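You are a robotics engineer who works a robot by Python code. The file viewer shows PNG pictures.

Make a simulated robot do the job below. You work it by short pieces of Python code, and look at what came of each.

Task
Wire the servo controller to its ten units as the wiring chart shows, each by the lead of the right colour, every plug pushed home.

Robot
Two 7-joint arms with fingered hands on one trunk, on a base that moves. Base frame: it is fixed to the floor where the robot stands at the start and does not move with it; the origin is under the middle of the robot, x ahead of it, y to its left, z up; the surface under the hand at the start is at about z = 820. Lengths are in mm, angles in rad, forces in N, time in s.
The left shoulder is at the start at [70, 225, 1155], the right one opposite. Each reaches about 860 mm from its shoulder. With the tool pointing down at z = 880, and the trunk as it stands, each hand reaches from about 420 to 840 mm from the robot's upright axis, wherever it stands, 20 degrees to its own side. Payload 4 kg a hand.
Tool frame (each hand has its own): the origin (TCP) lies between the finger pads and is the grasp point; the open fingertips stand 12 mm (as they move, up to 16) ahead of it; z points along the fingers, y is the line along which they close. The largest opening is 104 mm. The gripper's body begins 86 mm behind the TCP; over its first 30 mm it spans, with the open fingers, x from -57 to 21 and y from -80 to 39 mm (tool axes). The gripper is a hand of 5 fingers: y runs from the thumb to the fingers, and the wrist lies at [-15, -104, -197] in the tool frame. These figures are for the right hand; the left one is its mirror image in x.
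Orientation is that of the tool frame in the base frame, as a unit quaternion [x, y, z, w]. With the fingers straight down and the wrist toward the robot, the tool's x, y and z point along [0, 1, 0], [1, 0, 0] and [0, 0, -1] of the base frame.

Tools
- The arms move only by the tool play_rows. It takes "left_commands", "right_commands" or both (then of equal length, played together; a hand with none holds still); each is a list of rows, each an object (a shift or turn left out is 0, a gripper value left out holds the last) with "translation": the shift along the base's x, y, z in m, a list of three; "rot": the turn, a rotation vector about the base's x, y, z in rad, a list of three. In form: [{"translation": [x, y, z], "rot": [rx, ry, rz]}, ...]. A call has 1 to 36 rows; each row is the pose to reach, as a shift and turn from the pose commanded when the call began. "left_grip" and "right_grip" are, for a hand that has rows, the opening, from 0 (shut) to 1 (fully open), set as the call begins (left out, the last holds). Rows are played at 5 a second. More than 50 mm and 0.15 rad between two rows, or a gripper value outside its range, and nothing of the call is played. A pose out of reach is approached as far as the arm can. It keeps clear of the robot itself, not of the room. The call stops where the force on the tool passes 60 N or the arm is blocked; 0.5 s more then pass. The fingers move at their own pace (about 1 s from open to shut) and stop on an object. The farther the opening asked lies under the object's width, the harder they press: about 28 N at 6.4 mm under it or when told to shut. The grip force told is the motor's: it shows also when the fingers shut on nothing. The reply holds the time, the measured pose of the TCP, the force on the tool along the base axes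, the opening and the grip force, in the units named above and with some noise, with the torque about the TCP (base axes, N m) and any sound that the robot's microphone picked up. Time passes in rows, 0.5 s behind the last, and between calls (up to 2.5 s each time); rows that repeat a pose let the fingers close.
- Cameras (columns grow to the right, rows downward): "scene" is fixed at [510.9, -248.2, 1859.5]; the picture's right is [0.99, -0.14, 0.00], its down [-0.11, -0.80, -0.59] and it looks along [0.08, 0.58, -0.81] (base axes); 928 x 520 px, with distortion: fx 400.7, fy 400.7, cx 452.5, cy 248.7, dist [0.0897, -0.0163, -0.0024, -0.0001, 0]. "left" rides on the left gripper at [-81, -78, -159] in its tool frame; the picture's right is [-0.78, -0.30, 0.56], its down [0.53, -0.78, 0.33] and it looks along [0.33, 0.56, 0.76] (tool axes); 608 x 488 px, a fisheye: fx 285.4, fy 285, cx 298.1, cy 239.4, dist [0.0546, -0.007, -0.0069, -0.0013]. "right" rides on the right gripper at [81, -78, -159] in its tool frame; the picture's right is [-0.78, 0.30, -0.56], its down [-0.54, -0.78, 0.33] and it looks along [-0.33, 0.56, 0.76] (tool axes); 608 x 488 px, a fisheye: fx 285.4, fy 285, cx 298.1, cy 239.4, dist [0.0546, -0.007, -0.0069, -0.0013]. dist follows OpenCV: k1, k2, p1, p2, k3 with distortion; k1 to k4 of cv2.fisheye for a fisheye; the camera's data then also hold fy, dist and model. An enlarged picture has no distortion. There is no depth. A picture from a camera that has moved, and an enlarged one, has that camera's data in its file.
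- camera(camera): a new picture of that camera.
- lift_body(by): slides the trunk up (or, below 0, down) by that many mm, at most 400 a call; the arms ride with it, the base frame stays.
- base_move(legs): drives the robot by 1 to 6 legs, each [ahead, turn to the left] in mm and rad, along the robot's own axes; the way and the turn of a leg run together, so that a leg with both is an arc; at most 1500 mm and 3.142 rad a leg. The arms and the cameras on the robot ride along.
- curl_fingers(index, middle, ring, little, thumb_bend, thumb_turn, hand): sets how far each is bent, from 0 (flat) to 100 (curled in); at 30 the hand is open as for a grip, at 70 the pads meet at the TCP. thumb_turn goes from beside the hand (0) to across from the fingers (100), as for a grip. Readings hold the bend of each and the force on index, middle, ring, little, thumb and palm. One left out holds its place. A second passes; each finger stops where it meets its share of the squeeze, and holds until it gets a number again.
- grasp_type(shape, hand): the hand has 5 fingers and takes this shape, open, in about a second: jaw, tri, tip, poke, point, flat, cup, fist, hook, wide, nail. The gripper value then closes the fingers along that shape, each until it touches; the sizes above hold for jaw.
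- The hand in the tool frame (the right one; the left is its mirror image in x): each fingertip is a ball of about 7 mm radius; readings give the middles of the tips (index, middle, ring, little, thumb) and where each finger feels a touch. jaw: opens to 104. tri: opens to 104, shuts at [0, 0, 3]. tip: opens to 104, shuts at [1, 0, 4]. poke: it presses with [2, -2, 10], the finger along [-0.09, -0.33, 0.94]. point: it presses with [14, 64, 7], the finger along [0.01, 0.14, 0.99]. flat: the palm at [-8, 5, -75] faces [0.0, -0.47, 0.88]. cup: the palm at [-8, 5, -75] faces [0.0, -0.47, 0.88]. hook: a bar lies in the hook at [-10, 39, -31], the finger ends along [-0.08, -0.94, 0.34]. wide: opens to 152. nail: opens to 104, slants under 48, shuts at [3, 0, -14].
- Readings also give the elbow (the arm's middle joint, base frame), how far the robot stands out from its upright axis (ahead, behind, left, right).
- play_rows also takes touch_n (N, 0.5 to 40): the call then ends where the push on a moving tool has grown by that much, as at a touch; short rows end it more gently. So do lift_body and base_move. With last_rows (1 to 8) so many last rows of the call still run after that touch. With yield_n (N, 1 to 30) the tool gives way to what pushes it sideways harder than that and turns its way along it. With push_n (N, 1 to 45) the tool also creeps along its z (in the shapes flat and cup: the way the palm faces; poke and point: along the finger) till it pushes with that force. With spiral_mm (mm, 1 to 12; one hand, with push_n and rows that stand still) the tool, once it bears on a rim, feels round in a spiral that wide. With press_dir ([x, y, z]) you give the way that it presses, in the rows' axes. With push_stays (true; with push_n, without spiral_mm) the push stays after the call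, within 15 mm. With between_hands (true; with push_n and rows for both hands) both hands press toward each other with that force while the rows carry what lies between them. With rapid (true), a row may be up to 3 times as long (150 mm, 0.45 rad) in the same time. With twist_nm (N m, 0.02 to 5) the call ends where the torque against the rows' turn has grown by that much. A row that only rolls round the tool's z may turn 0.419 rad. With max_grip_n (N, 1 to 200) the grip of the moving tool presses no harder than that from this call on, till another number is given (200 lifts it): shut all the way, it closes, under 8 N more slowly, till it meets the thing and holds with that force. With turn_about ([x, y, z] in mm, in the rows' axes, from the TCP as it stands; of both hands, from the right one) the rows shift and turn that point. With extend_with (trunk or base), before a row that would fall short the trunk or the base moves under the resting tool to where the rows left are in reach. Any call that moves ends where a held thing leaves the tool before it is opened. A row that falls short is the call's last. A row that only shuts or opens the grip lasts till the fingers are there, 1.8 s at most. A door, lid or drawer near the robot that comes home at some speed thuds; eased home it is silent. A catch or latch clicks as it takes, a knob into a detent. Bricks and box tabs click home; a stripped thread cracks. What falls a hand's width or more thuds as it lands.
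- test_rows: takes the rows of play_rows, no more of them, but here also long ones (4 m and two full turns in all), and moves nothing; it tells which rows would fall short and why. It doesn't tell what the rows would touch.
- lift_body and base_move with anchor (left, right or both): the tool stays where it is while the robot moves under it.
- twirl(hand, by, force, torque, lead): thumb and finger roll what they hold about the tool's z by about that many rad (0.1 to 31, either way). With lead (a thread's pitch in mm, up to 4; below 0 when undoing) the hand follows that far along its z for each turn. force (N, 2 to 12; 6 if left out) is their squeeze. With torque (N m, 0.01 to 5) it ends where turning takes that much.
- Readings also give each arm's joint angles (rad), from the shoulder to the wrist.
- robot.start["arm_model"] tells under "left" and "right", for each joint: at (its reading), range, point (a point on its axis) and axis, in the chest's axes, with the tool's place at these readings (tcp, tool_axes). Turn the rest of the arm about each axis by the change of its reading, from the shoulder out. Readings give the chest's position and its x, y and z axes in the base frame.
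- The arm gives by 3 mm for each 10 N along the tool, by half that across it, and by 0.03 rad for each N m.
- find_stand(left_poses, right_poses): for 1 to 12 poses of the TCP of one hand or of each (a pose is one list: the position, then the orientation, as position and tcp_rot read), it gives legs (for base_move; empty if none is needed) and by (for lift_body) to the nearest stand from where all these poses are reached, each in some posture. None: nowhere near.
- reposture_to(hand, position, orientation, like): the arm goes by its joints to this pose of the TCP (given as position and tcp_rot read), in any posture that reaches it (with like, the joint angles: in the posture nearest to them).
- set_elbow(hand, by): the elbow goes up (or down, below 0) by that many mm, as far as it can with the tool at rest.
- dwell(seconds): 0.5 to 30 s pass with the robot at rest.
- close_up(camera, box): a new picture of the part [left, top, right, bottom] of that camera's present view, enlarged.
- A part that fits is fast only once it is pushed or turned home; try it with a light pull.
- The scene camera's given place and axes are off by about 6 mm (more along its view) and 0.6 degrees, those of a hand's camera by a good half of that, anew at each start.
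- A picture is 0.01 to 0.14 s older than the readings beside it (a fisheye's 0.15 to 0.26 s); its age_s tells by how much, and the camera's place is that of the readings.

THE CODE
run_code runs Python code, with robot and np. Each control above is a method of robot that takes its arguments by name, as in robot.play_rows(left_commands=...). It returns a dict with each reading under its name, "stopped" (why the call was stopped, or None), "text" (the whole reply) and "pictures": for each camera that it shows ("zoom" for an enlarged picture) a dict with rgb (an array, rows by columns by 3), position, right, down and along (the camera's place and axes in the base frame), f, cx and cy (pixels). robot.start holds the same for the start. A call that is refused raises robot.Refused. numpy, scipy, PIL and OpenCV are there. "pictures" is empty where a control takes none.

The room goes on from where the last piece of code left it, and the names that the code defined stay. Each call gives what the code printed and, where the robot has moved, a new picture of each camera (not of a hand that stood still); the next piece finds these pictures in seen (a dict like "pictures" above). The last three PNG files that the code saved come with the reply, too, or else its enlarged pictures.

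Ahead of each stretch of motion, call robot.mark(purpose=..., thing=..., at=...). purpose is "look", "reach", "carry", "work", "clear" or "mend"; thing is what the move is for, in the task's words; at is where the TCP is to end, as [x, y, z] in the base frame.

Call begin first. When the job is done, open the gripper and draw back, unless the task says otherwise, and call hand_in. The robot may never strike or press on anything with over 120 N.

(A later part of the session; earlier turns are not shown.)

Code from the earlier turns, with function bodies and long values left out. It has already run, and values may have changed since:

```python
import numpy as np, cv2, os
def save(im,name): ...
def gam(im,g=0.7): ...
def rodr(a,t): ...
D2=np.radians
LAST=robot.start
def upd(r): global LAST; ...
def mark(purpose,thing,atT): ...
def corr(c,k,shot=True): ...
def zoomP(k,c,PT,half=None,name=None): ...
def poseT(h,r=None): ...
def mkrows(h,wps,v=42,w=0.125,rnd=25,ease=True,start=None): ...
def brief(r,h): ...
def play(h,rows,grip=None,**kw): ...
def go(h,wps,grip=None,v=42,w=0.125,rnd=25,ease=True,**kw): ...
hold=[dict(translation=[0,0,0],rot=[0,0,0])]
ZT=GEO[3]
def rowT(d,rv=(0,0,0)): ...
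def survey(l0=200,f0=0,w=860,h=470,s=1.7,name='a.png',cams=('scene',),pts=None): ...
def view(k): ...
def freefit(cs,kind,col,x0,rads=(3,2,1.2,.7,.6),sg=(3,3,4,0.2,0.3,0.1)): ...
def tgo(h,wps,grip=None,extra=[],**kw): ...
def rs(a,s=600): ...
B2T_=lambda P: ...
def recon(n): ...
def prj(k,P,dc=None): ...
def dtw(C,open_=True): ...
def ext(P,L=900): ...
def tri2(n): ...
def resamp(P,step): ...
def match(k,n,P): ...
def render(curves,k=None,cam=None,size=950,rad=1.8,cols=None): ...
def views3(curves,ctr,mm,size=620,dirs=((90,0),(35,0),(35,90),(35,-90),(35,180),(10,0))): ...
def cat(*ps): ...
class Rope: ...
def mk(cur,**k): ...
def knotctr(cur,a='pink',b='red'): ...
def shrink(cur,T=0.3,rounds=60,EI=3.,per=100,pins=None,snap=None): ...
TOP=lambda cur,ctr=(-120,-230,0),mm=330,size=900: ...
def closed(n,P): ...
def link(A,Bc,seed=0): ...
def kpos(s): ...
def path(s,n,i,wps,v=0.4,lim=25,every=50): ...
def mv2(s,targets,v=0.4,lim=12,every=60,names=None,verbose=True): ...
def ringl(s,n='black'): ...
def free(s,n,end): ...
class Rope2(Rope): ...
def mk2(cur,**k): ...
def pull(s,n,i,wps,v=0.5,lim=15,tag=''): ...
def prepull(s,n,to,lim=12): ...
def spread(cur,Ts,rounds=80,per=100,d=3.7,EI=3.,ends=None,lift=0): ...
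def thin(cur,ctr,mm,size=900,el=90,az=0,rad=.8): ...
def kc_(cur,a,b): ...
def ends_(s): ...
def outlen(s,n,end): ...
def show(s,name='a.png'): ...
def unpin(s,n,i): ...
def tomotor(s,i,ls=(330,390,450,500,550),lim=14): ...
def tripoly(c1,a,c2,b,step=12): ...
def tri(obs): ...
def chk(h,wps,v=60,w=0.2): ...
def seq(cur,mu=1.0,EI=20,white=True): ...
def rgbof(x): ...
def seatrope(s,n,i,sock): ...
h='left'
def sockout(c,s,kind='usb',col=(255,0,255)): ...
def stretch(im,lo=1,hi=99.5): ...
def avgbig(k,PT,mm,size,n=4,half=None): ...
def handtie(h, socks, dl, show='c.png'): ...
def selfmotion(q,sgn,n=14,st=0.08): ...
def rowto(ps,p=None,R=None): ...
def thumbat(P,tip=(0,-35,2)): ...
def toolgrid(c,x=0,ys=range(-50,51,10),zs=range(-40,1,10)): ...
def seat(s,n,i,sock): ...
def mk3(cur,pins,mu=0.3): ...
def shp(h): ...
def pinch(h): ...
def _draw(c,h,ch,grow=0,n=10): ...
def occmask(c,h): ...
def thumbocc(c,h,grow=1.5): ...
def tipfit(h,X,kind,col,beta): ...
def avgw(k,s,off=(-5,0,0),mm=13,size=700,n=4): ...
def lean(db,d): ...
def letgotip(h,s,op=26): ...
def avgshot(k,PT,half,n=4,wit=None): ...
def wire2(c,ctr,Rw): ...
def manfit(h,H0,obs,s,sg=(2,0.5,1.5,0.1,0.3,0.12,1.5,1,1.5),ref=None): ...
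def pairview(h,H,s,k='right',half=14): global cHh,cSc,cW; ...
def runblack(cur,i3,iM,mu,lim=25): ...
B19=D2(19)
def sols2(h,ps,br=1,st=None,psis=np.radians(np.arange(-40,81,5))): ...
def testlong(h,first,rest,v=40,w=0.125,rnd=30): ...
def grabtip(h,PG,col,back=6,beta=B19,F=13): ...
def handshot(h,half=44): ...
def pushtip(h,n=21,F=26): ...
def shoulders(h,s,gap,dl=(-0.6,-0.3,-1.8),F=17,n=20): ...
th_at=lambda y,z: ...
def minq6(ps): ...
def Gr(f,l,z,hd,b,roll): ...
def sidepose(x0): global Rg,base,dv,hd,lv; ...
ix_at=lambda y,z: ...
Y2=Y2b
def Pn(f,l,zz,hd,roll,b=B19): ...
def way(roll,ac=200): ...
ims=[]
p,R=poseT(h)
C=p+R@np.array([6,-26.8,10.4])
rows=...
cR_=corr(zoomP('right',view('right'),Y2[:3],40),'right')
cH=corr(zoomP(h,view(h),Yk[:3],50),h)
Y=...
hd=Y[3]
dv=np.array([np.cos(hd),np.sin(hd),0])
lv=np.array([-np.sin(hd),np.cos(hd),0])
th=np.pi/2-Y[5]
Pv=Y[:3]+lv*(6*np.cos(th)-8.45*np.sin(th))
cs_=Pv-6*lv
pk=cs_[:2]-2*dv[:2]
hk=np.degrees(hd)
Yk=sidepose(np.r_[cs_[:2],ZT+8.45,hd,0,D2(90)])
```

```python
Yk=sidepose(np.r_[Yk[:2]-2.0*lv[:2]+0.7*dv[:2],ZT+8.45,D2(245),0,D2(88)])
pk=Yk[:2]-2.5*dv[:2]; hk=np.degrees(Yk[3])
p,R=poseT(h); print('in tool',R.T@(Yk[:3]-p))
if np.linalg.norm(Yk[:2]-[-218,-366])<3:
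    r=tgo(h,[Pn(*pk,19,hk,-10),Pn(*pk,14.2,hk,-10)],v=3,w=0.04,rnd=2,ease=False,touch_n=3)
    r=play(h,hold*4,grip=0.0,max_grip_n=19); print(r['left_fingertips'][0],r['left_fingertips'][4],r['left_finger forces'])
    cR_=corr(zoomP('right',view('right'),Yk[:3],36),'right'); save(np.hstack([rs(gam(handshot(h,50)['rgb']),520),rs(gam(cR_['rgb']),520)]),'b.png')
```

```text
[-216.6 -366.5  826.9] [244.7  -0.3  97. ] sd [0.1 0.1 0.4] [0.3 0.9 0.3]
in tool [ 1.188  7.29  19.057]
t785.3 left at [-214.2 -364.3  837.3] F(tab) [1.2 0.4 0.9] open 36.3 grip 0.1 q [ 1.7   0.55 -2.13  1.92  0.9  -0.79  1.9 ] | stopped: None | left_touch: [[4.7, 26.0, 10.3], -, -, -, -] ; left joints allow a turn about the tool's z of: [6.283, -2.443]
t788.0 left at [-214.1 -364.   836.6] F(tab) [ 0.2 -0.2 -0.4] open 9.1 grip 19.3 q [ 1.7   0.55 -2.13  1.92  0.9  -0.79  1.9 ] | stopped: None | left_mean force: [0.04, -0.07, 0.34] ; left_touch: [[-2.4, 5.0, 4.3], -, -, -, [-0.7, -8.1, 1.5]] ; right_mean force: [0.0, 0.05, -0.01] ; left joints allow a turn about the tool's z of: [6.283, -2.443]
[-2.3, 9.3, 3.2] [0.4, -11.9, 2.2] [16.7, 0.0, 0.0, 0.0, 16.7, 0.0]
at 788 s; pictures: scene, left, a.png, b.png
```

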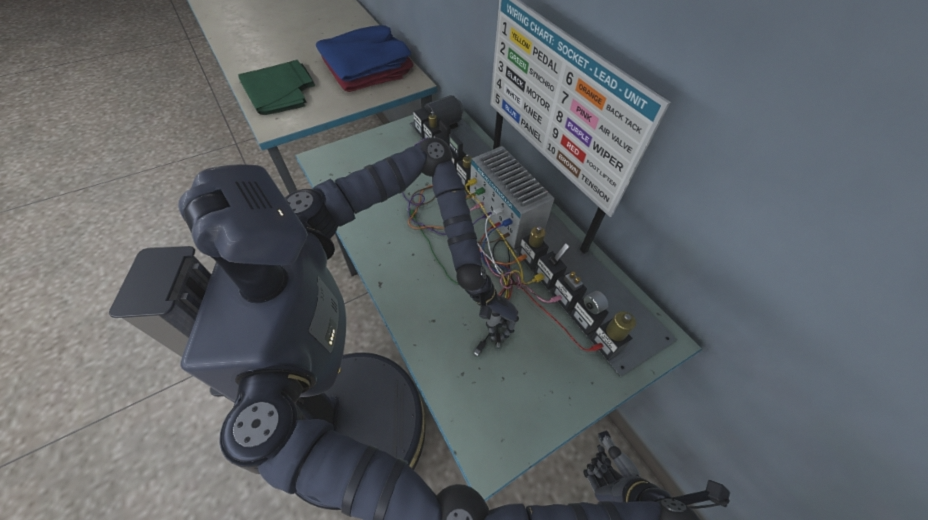

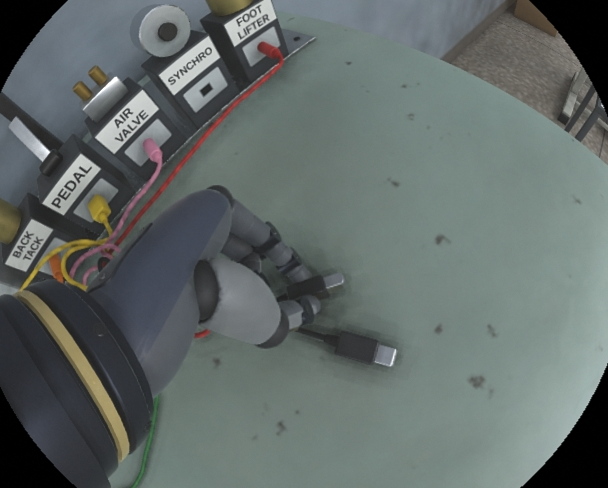

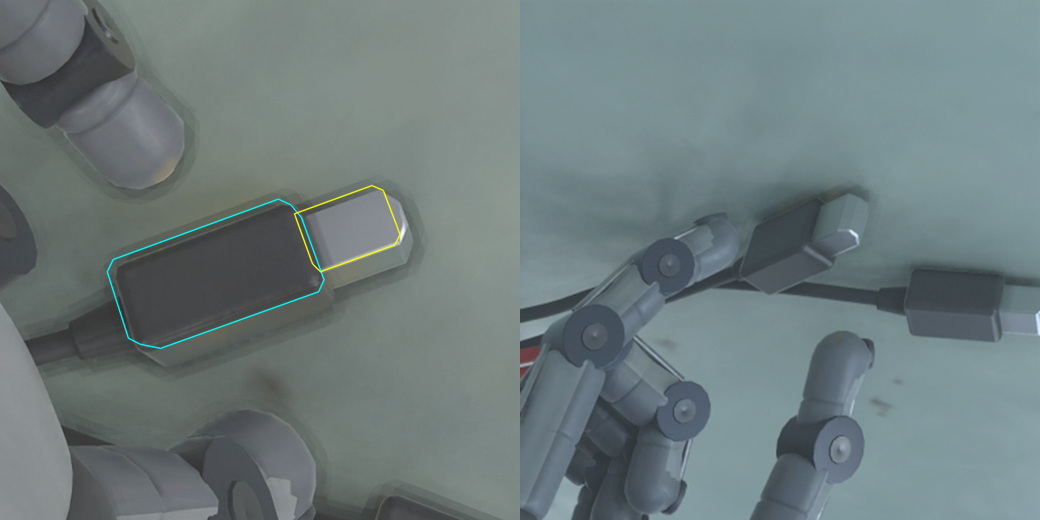

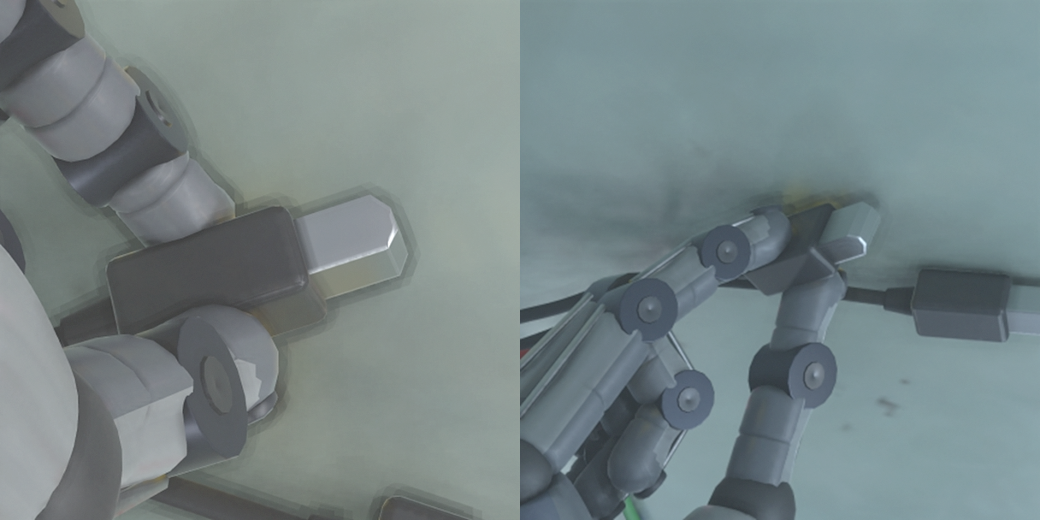

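```python
cH=handshot(h,50); cH['occ']=occmask(cH,h)
Yh,i1=freefit([cH],'usb','black',np.r_[Yk[:2],ZT+8.8,D2(246),0,D2(80)],sg=(3,3,0.5,0.12,0.05,0.2),rads=(4,3,2,1.2,.7,.6)); p,R=poseT(h); print(R.T@(Yh[:3]-p))
wps=[Pn(*pk,42,hk-5,-3),Pn(-266,-310,58,202,20),Pn(-316,-180,58,165,24),Pn(-298,-5,50,130,24)]
mark('carry','black plug to socket 3',wps[-1][0])
r=tgo(h,wps,v=24,w=0.09,rnd=45,touch_n=11)
save(i1[0],'a.png')
```

```text
[-215.8 -368.4  827.4] [240.6   1.6 100.1] sd [0.2 0.2 0.5] [0.6 1.8 0.6]
[-1.65   1.697  9.99 ]
t804.8 left at [-295.7   -7.4  870.7] F(tab) [ 0.8 -0.7 -0.8] open 9.1 grip 19.3 q [ 1.62  1.34 -2.15  1.74 -0.62  1.56  1.31] | stopped: None | left_touch: [[-1.5, 5.8, 4.0], -, -, -, [-1.5, -7.1, 2.0]] ; left joints allow a turn about the tool's z of: [4.538, -1.396]
at 805 s; pictures: scene, left, a.png
```

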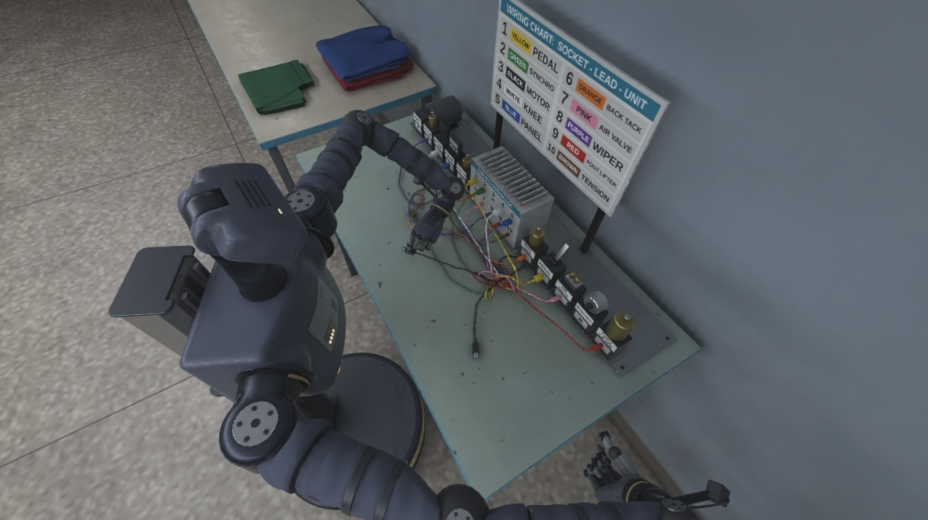

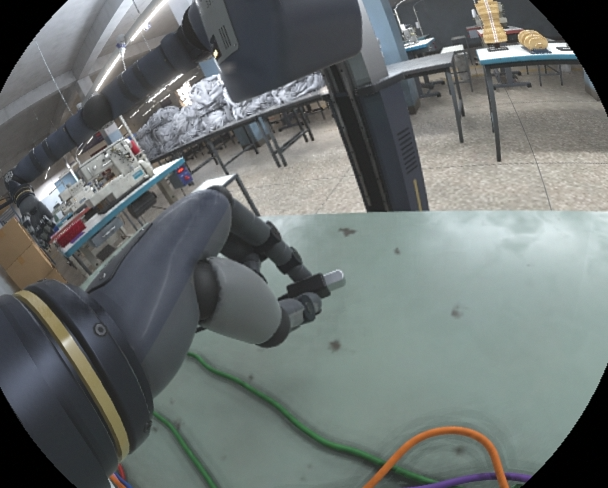

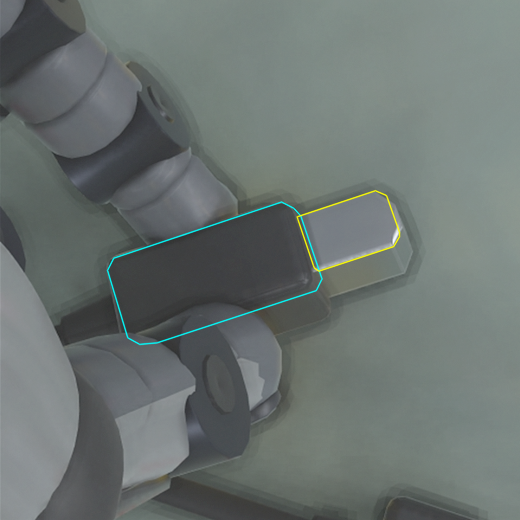

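```python
out=survey(l0=120,f0=0,w=600,h=400,s=2.3,cams=('scene','right'))
cH=handshot(h,50); save(gam(cH['rgb']),'c.png')
```

```text
at 805 s; pictures: a.png, b.png, c.png
```

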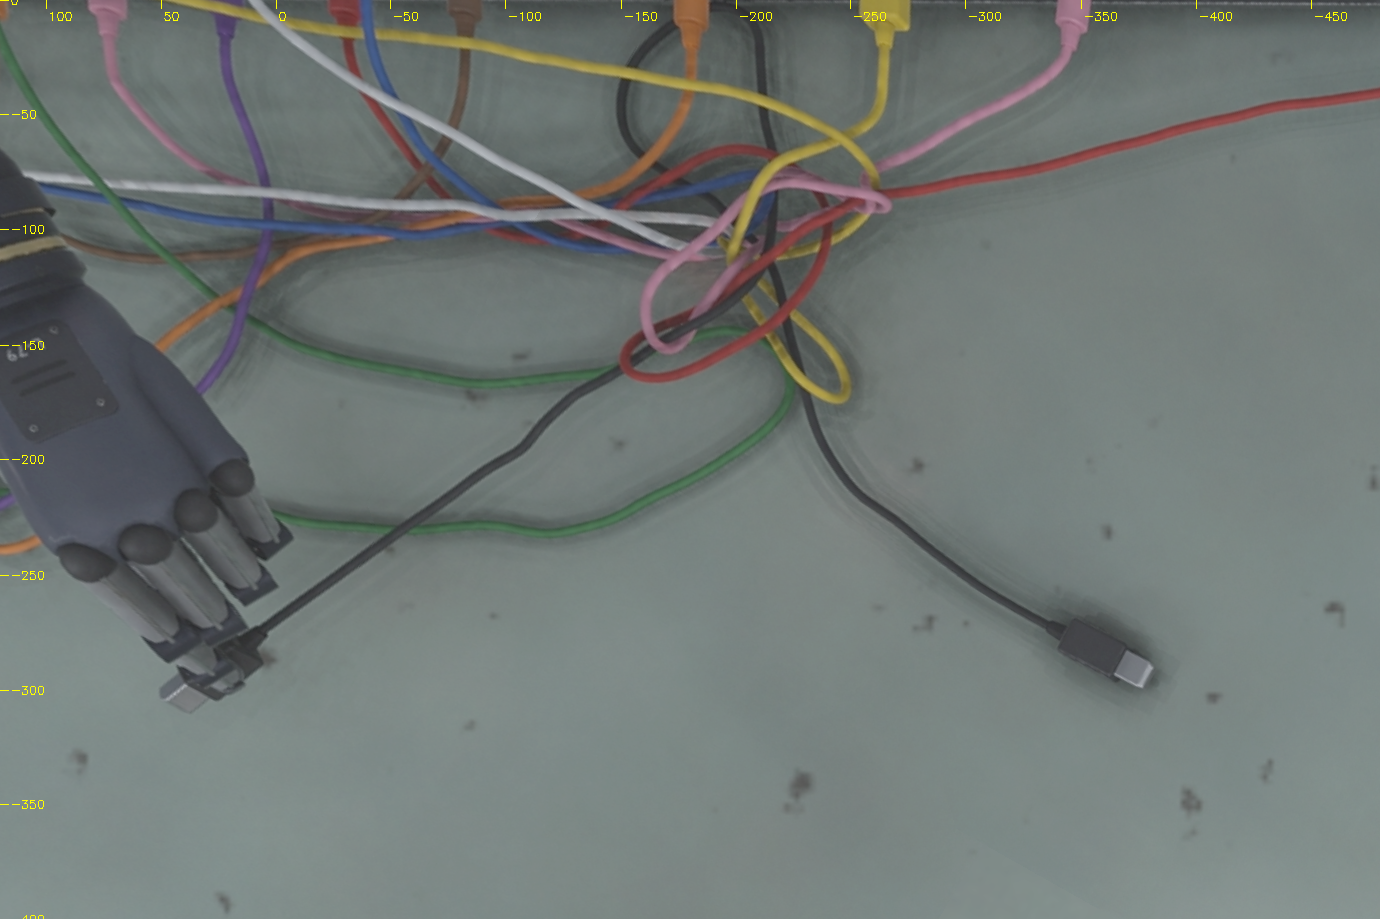

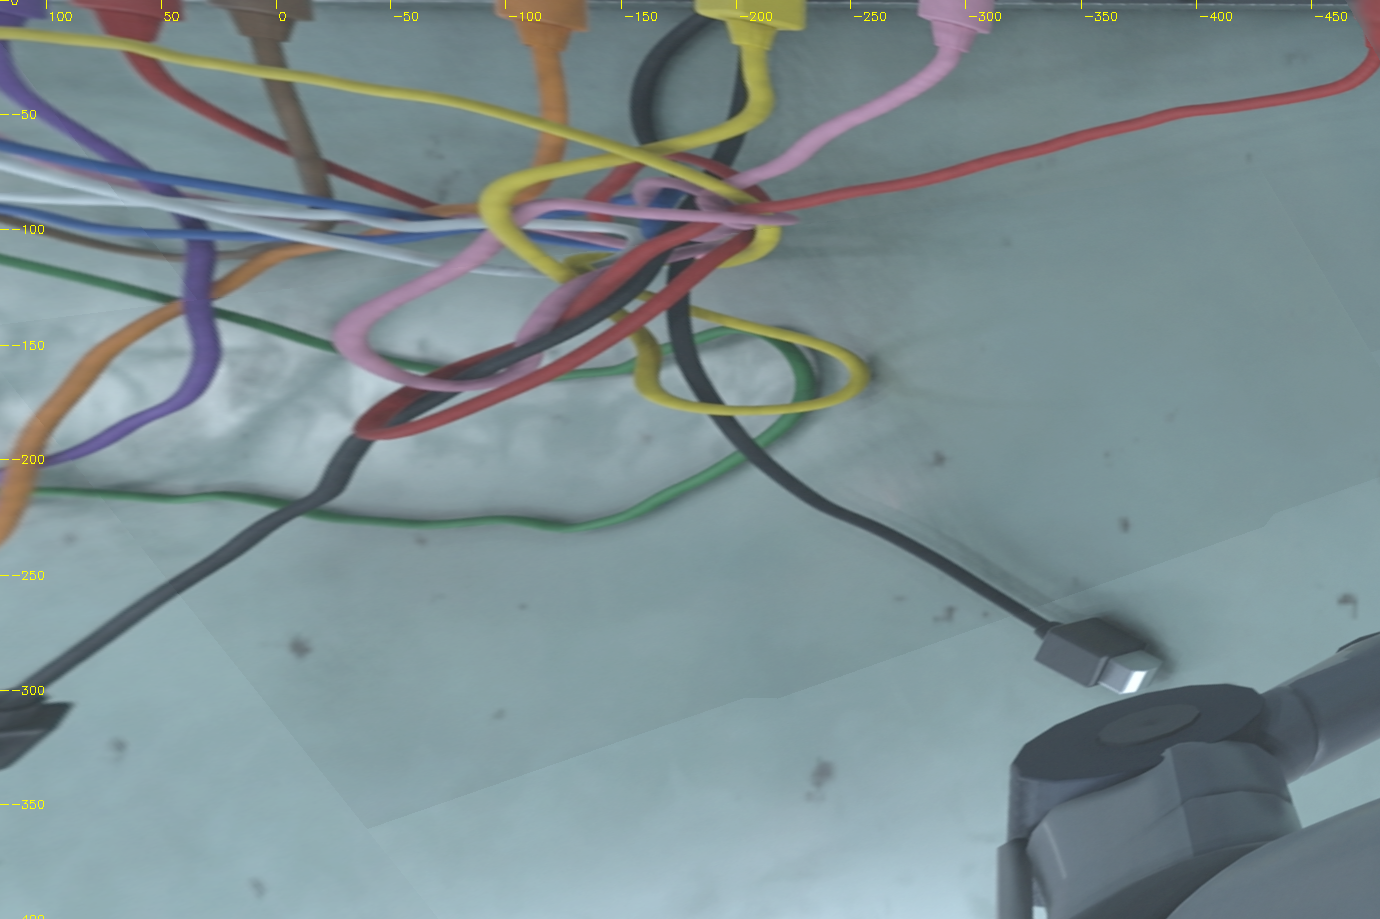

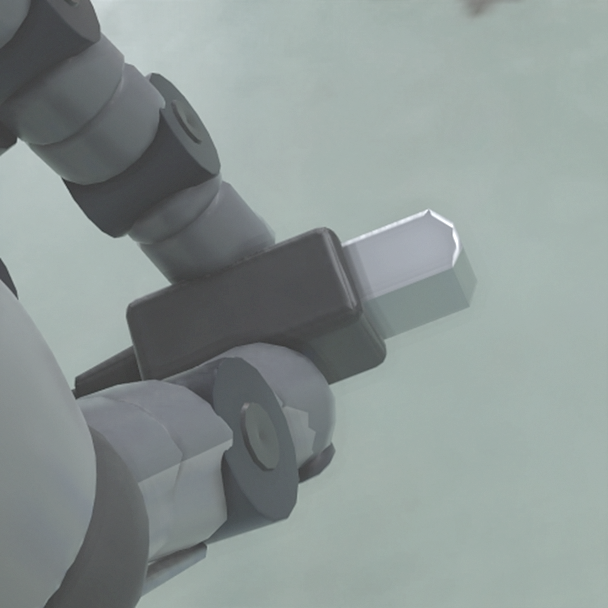

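```python
print([k for k in LAST if k.startswith('left')])
wps=[Pn(-288,-16,26,130,24),Pn(-287,-17,10,130,24)]
r=tgo(h,wps,v=5,w=0.05,rnd=6,ease=False,touch_n=2.5)
p,R=poseT(h); tp=np.array(LAST['left_fingertips']); print([(p+R@t-[0,0,ZT]).round(1) for t in tp[[0,4]]]); print(LAST['text'][:1500])
cR_=corr(zoomP('right',view('right'),p,22),'right'); save(np.hstack([rs(gam(handshot(h,50)['rgb']),520),rs(gam(cR_['rgb']),520)]),'b.png')
```

```text
['left_position', 'left_tcp_rot', 'left_wrist_force', 'left_ft_torque', 'left_opening', 'left_grip_force', 'left_shape', 'left_bend', 'left_finger forces', 'left_fingertips', 'left_touch', 'left_joint angles', 'left_elbow', "left joints allow a turn about the tool's z of"]
t807.4 left at [-285.1  -16.7  835.4] F(tab) [-0.2  0.2  0.5] open 9.6 grip 19.4 q [ 1.52  1.25 -2.13  1.65 -0.61  1.51  1.25] | stopped: stopped in row 9 (left hand): the force on the tool changed by as much as was asked; the commanded pose now lies on the row's line, as far along as the tool got | left_touch: [[-2.6, 7.8, 4.1], -, -, -, [-2.9, -5.6, 2.4]] ; left joints allow a turn about the tool's z of: [4.538, -1.396] ; stopped in row 9 (left hand): the force on the tool changed by as much as was asked; the commanded pose now lies on the row's line, as far along as the tool got
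[array([-294.6,  -21.3,   17.5]), array([-279.4,   -7.6,   11.2])]
clock: 807.4
left_position: [494.1, 467.3, 835.4]
left_tcp_rot: [0.929, -0.267, -0.205, 0.156]
left_wrist_force: [-0.3, 0.1, 0.5]
left_ft_torque: [-0.02, 0.0, -0.02]
left_opening: 9.6
left_grip_force: 19.4
left_shape: tip
left_bend: [67.0, 100.0, 100.0, 100.0, 65.0, 100.0]
left_finger forces: [17.6, 0.0, 0.1, 0.1, 17.5, 0.1]
left_fingertips: [[-1.2, 9.7, 4.1], [8.3, -3.0, -58.4], [25.0, -5.4, -64.8], [37.1, -5.8, -70.2], [-2.8, -11.5, 2.1]]
left_touch: [[-2.6, 7.8, 4.1], -, -, -, [-2.9, -5.6, 2.4]]
left_joint angles: [1.518, 1.246, -2.133, 1.649, -0.609, 1.511, 1.253]
left_elbow: [411.2, 686.0, 1138.2]
right_position: [812.3, -120.8, 972.5]
right_tcp_rot: [0.816, 0.073, -0.05, -0.572]
right_wrist_force: [0.2, 0.3, 0.5]
right_ft_torque: [-0.03, 0.01, 0.04]
right_opening: 20.8
right_grip_force: 0.1
right_shape: nail
right_bend: [72.0, 93.0, 95.0, 96.0, 50.0, 100.0]
right_finger forces: [0.1, 0.0, 0.1, 0.0, 0.0, 0.0]
right_fingertips: [[3.2, 18.0, -13.8], [-9.2, -4.1, -46.7], [-25.4, -7.0, -56.0], [-36.9, -8.2, -61.9], [3.4, -19.4, -15.2]]
right_joint angles: [1.504, 0.501, -1.415, 0.496, -1.143, 1.717, -1.791]
right_elbow: [516.0, -224.2, 1139.9]
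left joints allow a turn about the tool's z of: [4.538, -1.396]
trunk travel left (down, up): [-650.0, 290.0]
robot x, y, heading: [180.3, 171.6, -0.08]
stands out: [720.0, 270.0, 601.0, 442.0]
chest position: [178.6, 169.7, 1155.3]
chest axes: [[0.9969, -0.0791, -0.0001], [0.0791, 0.9969, 0.0], [0.0001, 0.0, 1.0]]
stopped in row 9 (le
at 807 s; pictures: scene, left, b.png
```

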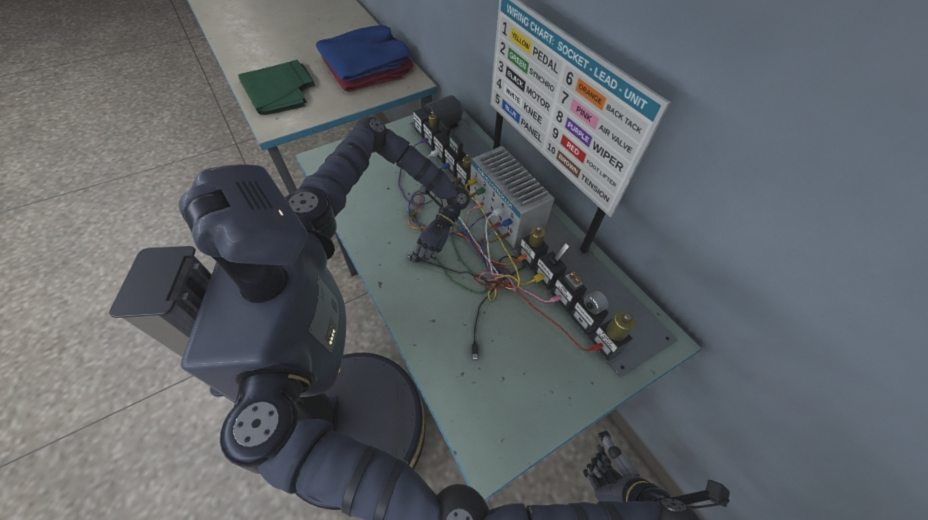

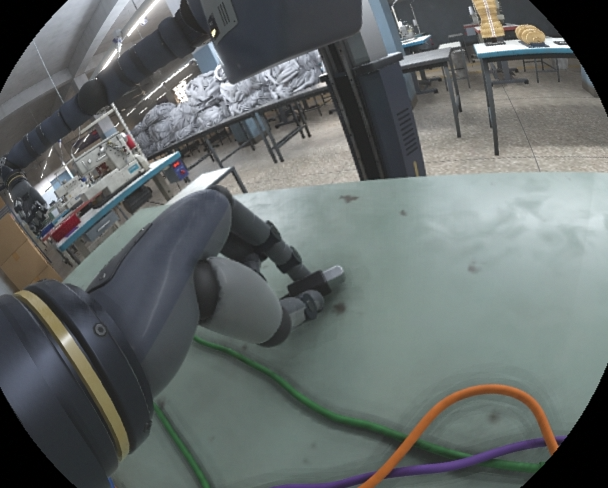

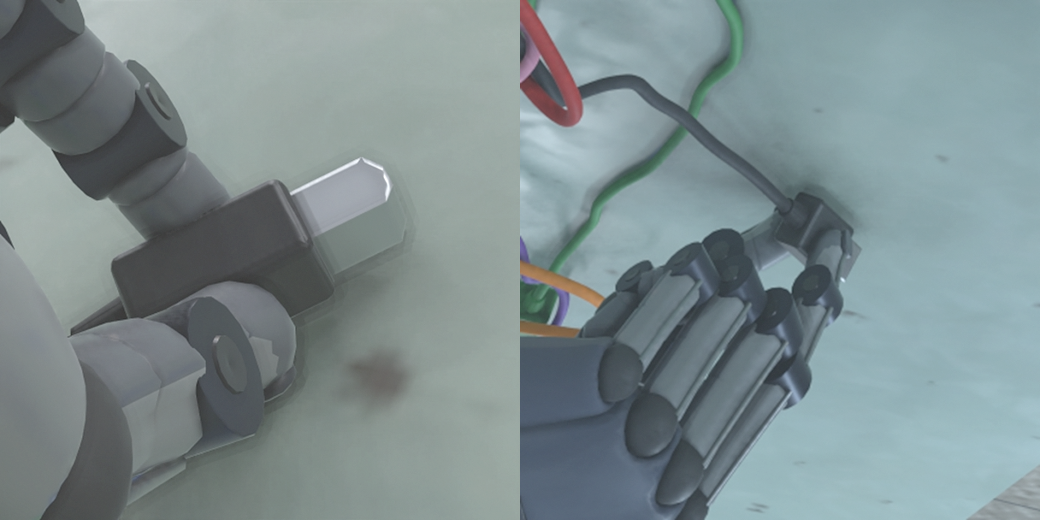

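```python
mark('mend','black lead: lay its plug flat',poseT(h)[0])
r=upd(robot.curl_fingers(index=67,thumb_bend=56,hand='left')); brief(r,h); print(r['left_bend'],r['left_fingertips'])
p,R=poseT(h); TI=np.array(r['left_fingertips'][0]); C0=p+R@TI; print(C0-[0,0,ZT])
cR_=corr(zoomP('right',view('right'),p,16),'right'); save(np.hstack([rs(gam(handshot(h,50)['rgb']),520),rs(gam(cR_['rgb']),520)]),'b.png')
```

```text
t808.5 left at [-286.2  -18.9  839.5] F(tab) [-0.8 -2.4 11.1] open 19.5 grip 6.0 q [ 1.52  1.25 -2.13  1.66 -0.61  1.51  1.26] | stopped: None | left_mean force: [-0.53, -1.79, 5.61] ; left_touch: [-, -, -, -, [0.8, -25.1, 10.7]] ; right_mean force: [-0.4, 0.03, 0.1]
[68.0, 100.0, 100.0, 100.0, 55.0, 99.0] [[-5.9, 11.3, 3.4], [8.3, -3.0, -58.4], [25.0, -5.4, -64.8], [35.3, -6.2, -69.5], [-4.1, -23.9, 1.4]]
[-298.858  -20.726   24.229]
at 809 s; pictures: scene, left, b.png
```

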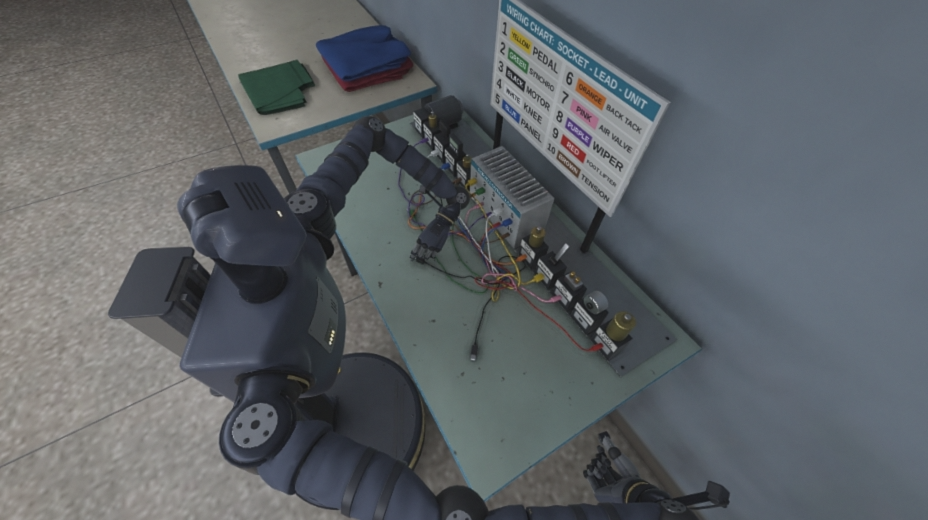

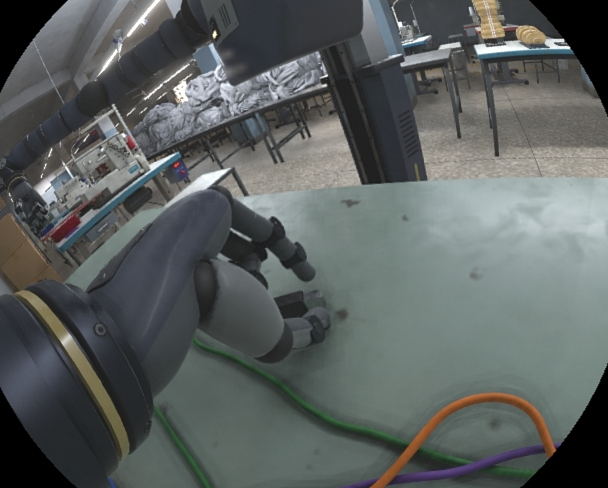

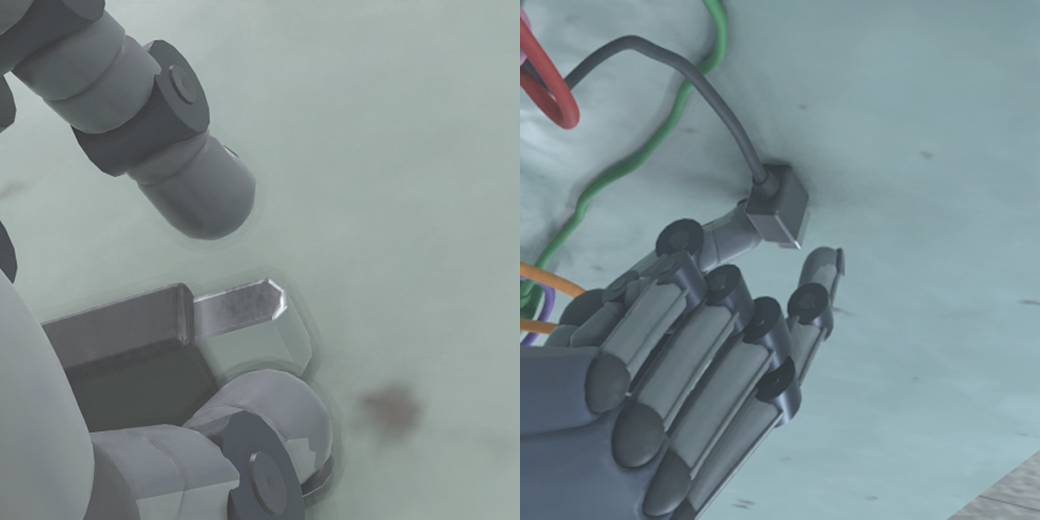

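```python
p,R=poseT(h)
cH=corr(zoomP(h,view(h),[-272,-26,ZT+8],56),h); cH['occ']=occmask(cH,h); cR_=corr(zoomP('right',view('right'),[-272,-26,ZT+8],12),'right')
save(np.hstack([rs(gam(cH['rgb']),520),rs(gam(cR_['rgb']),520)]),'b.png')
ims=[]
for x0 in ([-272,-27,125],[-270,-25,130],[-274,-25,120]):
    Y,i1=freefit([cH],'usb','black',np.r_[x0[:2],ZT+8.45,D2(x0[2]),0,D2(90)],sg=(4,4,0.5,0.15,0.04,0.04),rads=(5,4,3,2,1.2,.7,.6)); ims.append(i1[0])
save(np.hstack(ims),'a.png')
```

```text
[-278.3  -28.   827.2] [120.8   0.6  89.7] sd [0.4 0.5 0.5] [1.5 1.4 2.1]
[-270.3  -22.6  827. ] [126.5   0.5  90.1] sd [0.4 0.5 0.5] [2.3 2.2 2.3]
[-278.3  -28.   827.2] [120.6   0.4  89.8] sd [0.4 0.5 0.5] [1.5 1.4 2.1]
at 809 s; pictures: b.png, a.png
```

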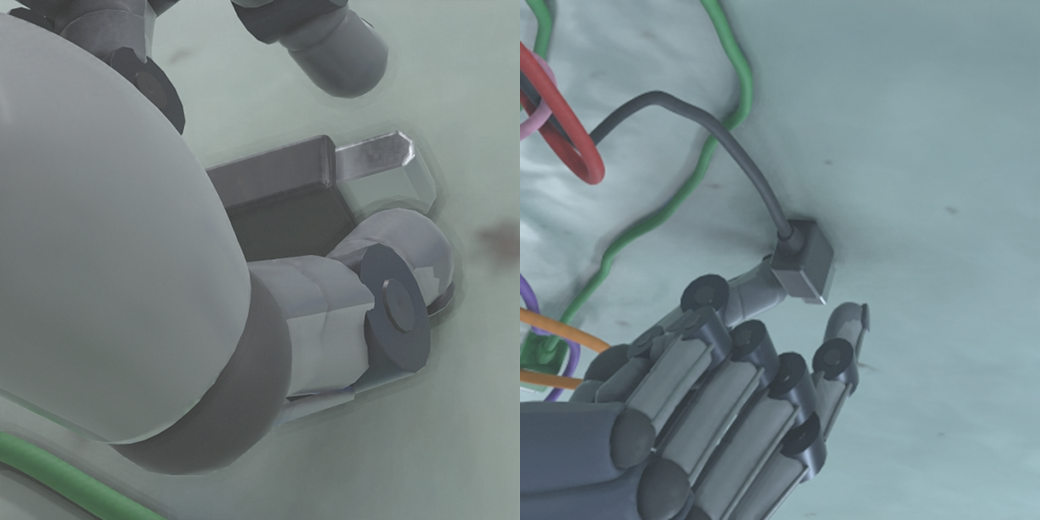

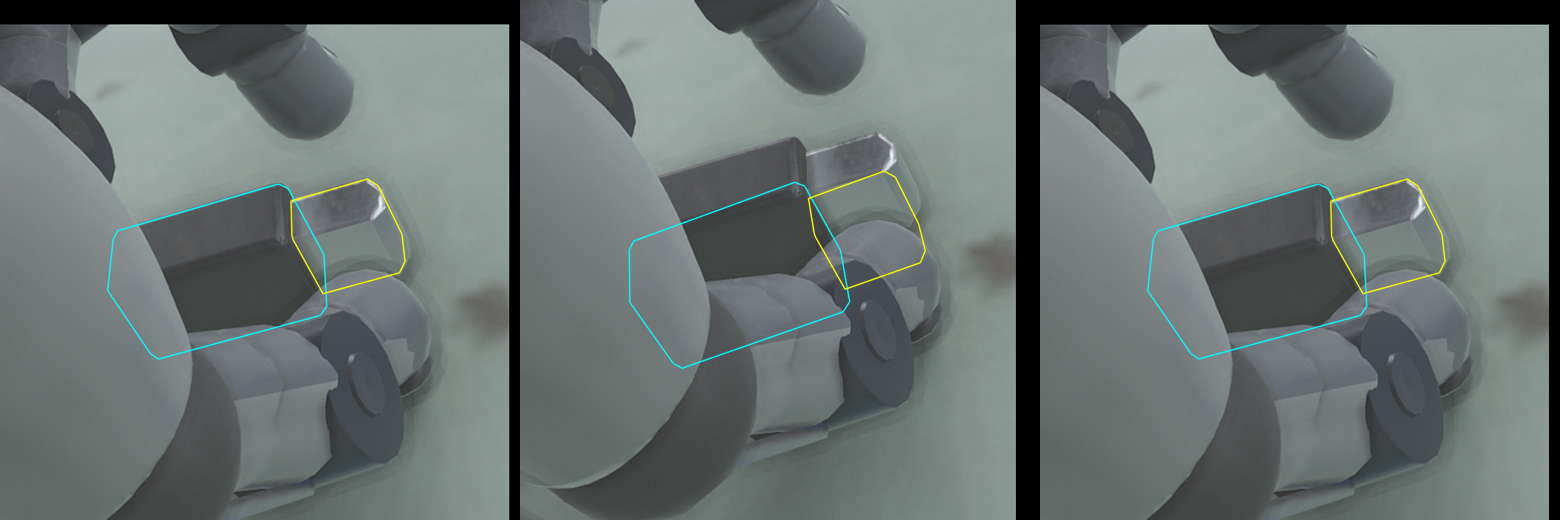

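```python
p,R=poseT(h); dz0=(p+R@np.array([0.8,-25.1,10.7]))[2]-ZT; print('table seen at',dz0)
Yk=np.r_[-278.3,-28,ZT+8.45,D2(120.7),0,D2(90)]; hd=Yk[3]; dv=np.array([np.cos(hd),np.sin(hd),0]); lv=np.array([-np.sin(hd),np.cos(hd),0])
Rg=Gr(0,0,0,124,B19,4)[1]; base=np.r_[Yk[:2],ZT+np.clip(dz0,-1,1.5)]-1*dv; TI=np.array([-1.0,24.2,4.2])
r=go(h,[(p+[0,0,7],R@np.eye(3))],v=8,w=0.1,ease=False) if False else None
wps=[(p+[0,0,8]+2*lv,rodr(dv,-D2(4))@R),ix_at(19,23)]
r=tgo(h,wps,grip=36/104,v=8,w=0.09,rnd=4)
print(LAST['left_fingertips'])
cH=corr(zoomP(h,view(h),Yk[:3],56),h); cH['occ']=occmask(cH,h)
Y,i1=freefit([cH],'usb','black',Yk,sg=(4,4,0.5,0.15,0.04,0.04),rads=(4,3,2,1.2,.7,.6)); save(i1[0],'a.png')
```

```text
table seen at 1.4656495900113669
t810.4 left at [-272.   -25.5  841.2] F(tab) [ 0.5  0.9 -0.9] open 35.4 grip 0.0 q [ 1.65  1.23 -2.12  1.84 -0.91  1.42  1.54] | stopped: None | left joints allow a turn about the tool's z of: [3.491, -1.222]
[[0.5, 25.6, 3.5], [9.0, -3.4, -46.9], [24.7, -7.0, -54.8], [36.1, -8.0, -61.5], [0.7, -26.4, 3.4]]
[-278.5  -27.3  827.2] [119.   -0.   89.9] sd [0.2 0.2 0.4] [0.4 0.8 1. ]
at 810 s; pictures: scene, left, a.png
```

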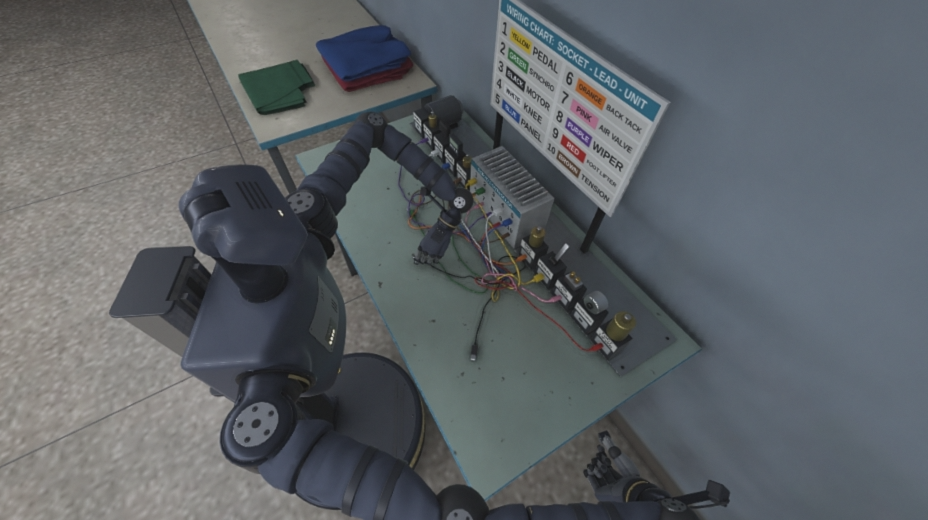

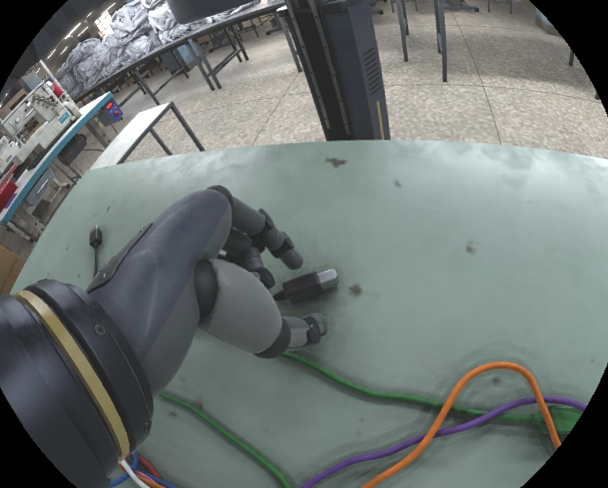

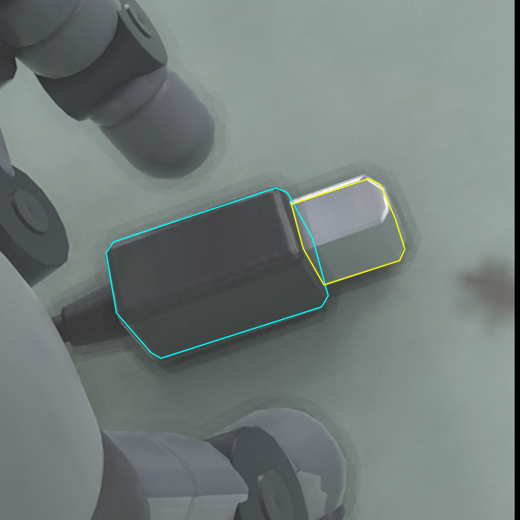

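```python
Yk=Y; hd=Yk[3]; dv=np.array([np.cos(hd),np.sin(hd),0]); lv=np.array([-np.sin(hd),np.cos(hd),0]); TI=np.array([0,25,3.8]); base=np.r_[Yk[:2],ZT+1.3]-1*dv-0.7*lv
rows=[rowto(ix_at(y,z)) for y,z in [(15,20.6),(12,20.4),(9,21.6),(6,22.5),(3,23.1),(0,23.4),(-3.5,23.4),(-7,23.2),(-10.5,22.8),(-14,22.6)]]
r=play(h,rows,touch_n=4)
cR_=corr(zoomP('right',view('right'),Yk[:3]-10*lv,14),'right'); cH=corr(zoomP(h,view(h),Yk[:3]-14*lv,56),h); save(np.hstack([rs(gam(cH['rgb']),520),rs(gam(cR_['rgb']),520)]),'b.png')
```

```text
t812.9 left at [-245.9   -8.8  845.5] F(tab) [-1.  -0.3  0.7] open 36.1 grip 0.1 q [ 1.66  1.23 -2.1   1.74 -0.91  1.5   1.48] | stopped: None | left_touch: [[3.3, 25.7, 10.2], -, -, -, -] ; left joints allow a turn about the tool's z of: [4.712, -1.396]
at 813 s; pictures: scene, left, b.png
```

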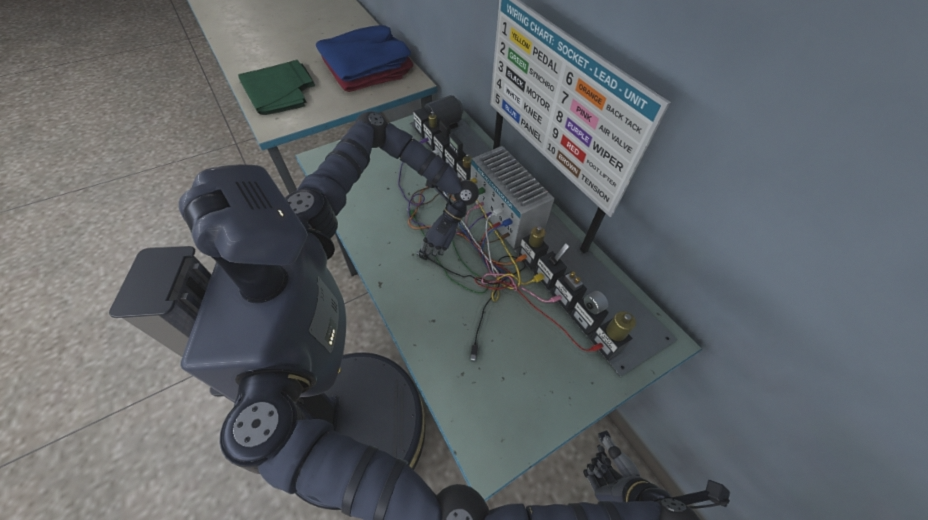

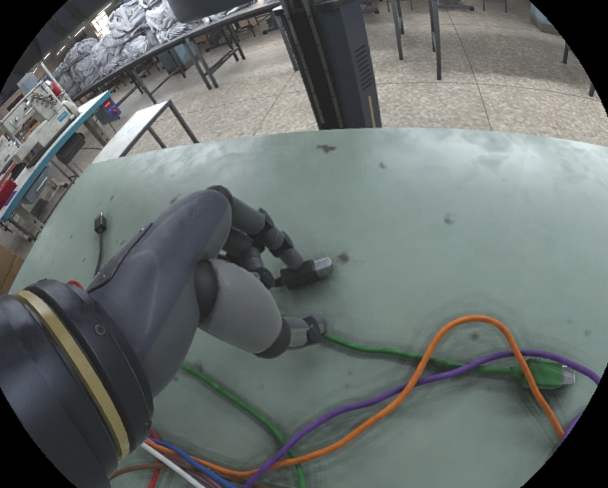

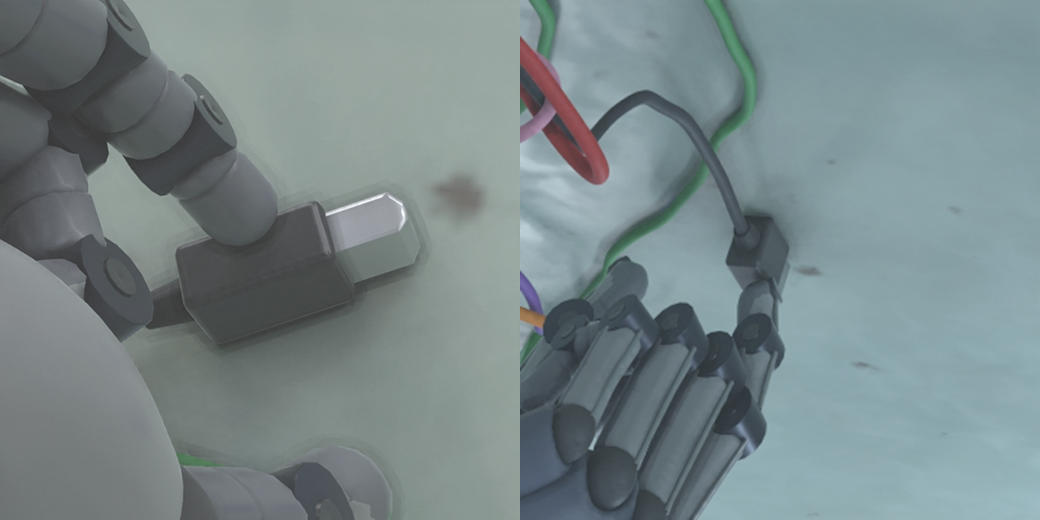

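```python
cH=corr(zoomP(h,view(h),Yk[:3]-14*lv,56),h); cH['occ']=occmask(cH,h)
Y,i1=freefit([cH],'usb','black',Yk+np.r_[-17*lv,0,0,0],sg=(4,4,0.5,0.15,0.04,0.1),rads=(5,4,3,2,1.2,.7,.6)); save(i1[0],'a.png')
p,R=poseT(h); C=p+R@np.array([3.3,25.7,10.2]); print('contact',(C-Y[:3])@lv,(C-Y[:3])@dv,C[2]-ZT)
Yk=Y; hd=Yk[3]; dv=np.array([np.cos(hd),np.sin(hd),0]); lv=np.array([-np.sin(hd),np.cos(hd),0])
TT18=np.array([0.3,-15.8,3.4]); TI18=np.array([-0.5,15.4,4.0])
def thp(y,z,rho,x=-5.0,TT_=None):
    Rq=Gr(0,0,0,np.degrees(hd),B19,-rho)[1]; return np.r_[Yk[:2],ZT]+x*dv+y*lv+[0,0,z]-Rq@(TT18 if TT_ is None else TT_),Rq
wps=[(p+[0,0,7],R),thp(-3.5,30,24),thp(-3.5,23,24),thp(-24,17,13),thp(-24,12,0)]
rows=mkrows(h,wps,v=10,w=0.08,rnd=2); print(len(rows),robot.test_rows(left_commands=rows)['text'][:900])
```

```text
[-261.9  -17.6  827.3] [123.1   0.2  81.3] sd [0.2 0.2 0.4] [0.9 1.4 2. ]
contact 6.307248489607613 -2.019706816153023 18.33691150567222
15 every row is in reach
left fingertips at the last pose, as now bent (base frame): [[510.0, 458.0, 829.0], [547.0, 468.0, 874.0], [564.0, 460.0, 877.0], [575.0, 454.0, 880.0], [540.0, 500.0, 830.0]]
at 813 s; pictures: scene, a.png
```

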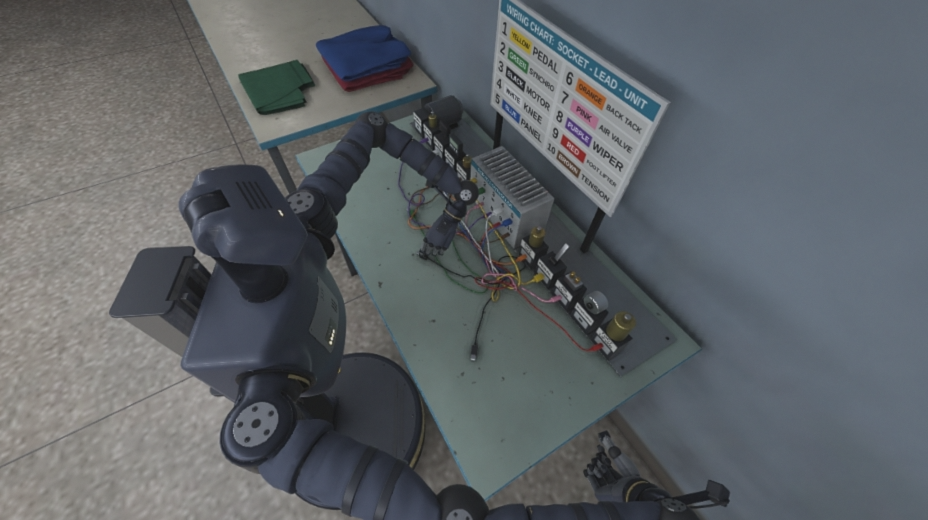

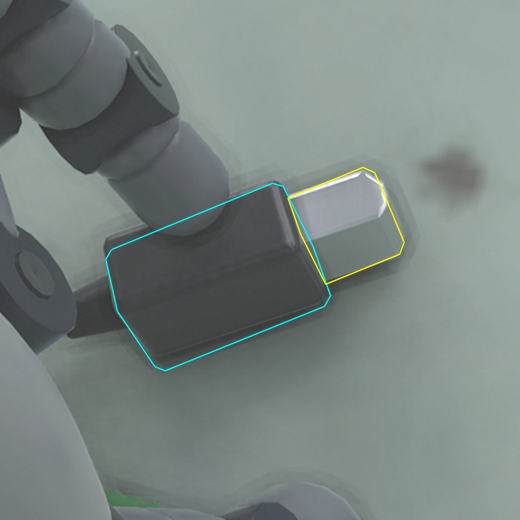

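```python
Yk[3]=D2(121.5); hd=Yk[3]; dv=np.array([np.cos(hd),np.sin(hd),0]); lv=np.array([-np.sin(hd),np.cos(hd),0])
r=play(h,[rowT([0,0,4]),rowT(2*lv+[0,0,8])])
r=tgo(h,[thp(-18,35,12),thp(-3.5,31,24)],grip=17.5/104,v=10,w=0.09,rnd=6,touch_n=4)
print(r['left_fingertips'])
cH=corr(zoomP(h,view(h),Yk[:3],56),h); cH['occ']=occmask(cH,h)
cR_=corr(zoomP('right',view('right'),Yk[:3],14),'right'); save(np.hstack([rs(gam(cH['rgb']),520),rs(gam(cR_['rgb']),520)]),'b.png')
Y,i1=freefit([cH],'usb','black',np.r_[Yk[:2],ZT+9.8,hd,0,D2(90)],sg=(3,3,0.4,0.1,0.03,0.03),rads=(4,3,2,1.2,.7,.6)); save(i1[0],'a.png')
```

```text
t813.7 left at [-246.2  -10.3  852.5] F(tab) [-1.  -1.3  0.3] open 34.4 grip 0.0 q [ 1.67  1.24 -2.1   1.76 -0.91  1.51  1.5 ] | stopped: None | left joints allow a turn about the tool's z of: [4.712, -1.396]
t815.9 left at [-268.3  -27.8  845.4] F(tab) [-0.3  0.   0.3] open 15.1 grip 0.0 q [ 1.8   1.17 -2.19  2.15 -1.38  1.34  2.06] | stopped: None | left joints allow a turn about the tool's z of: [3.491, -0.873]
[[-0.2, 16.2, 4.2], [9.0, -3.4, -46.9], [25.1, -6.7, -55.0], [36.1, -8.0, -61.5], [-0.3, -16.9, 2.2]]
[-259.6  -17.2  828.5] [118.3   0.3  92. ] sd [0.1 0.1 0.4] [0.2 0.8 0.6]
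at 816 s; pictures: scene, left, b.png, a.png
```

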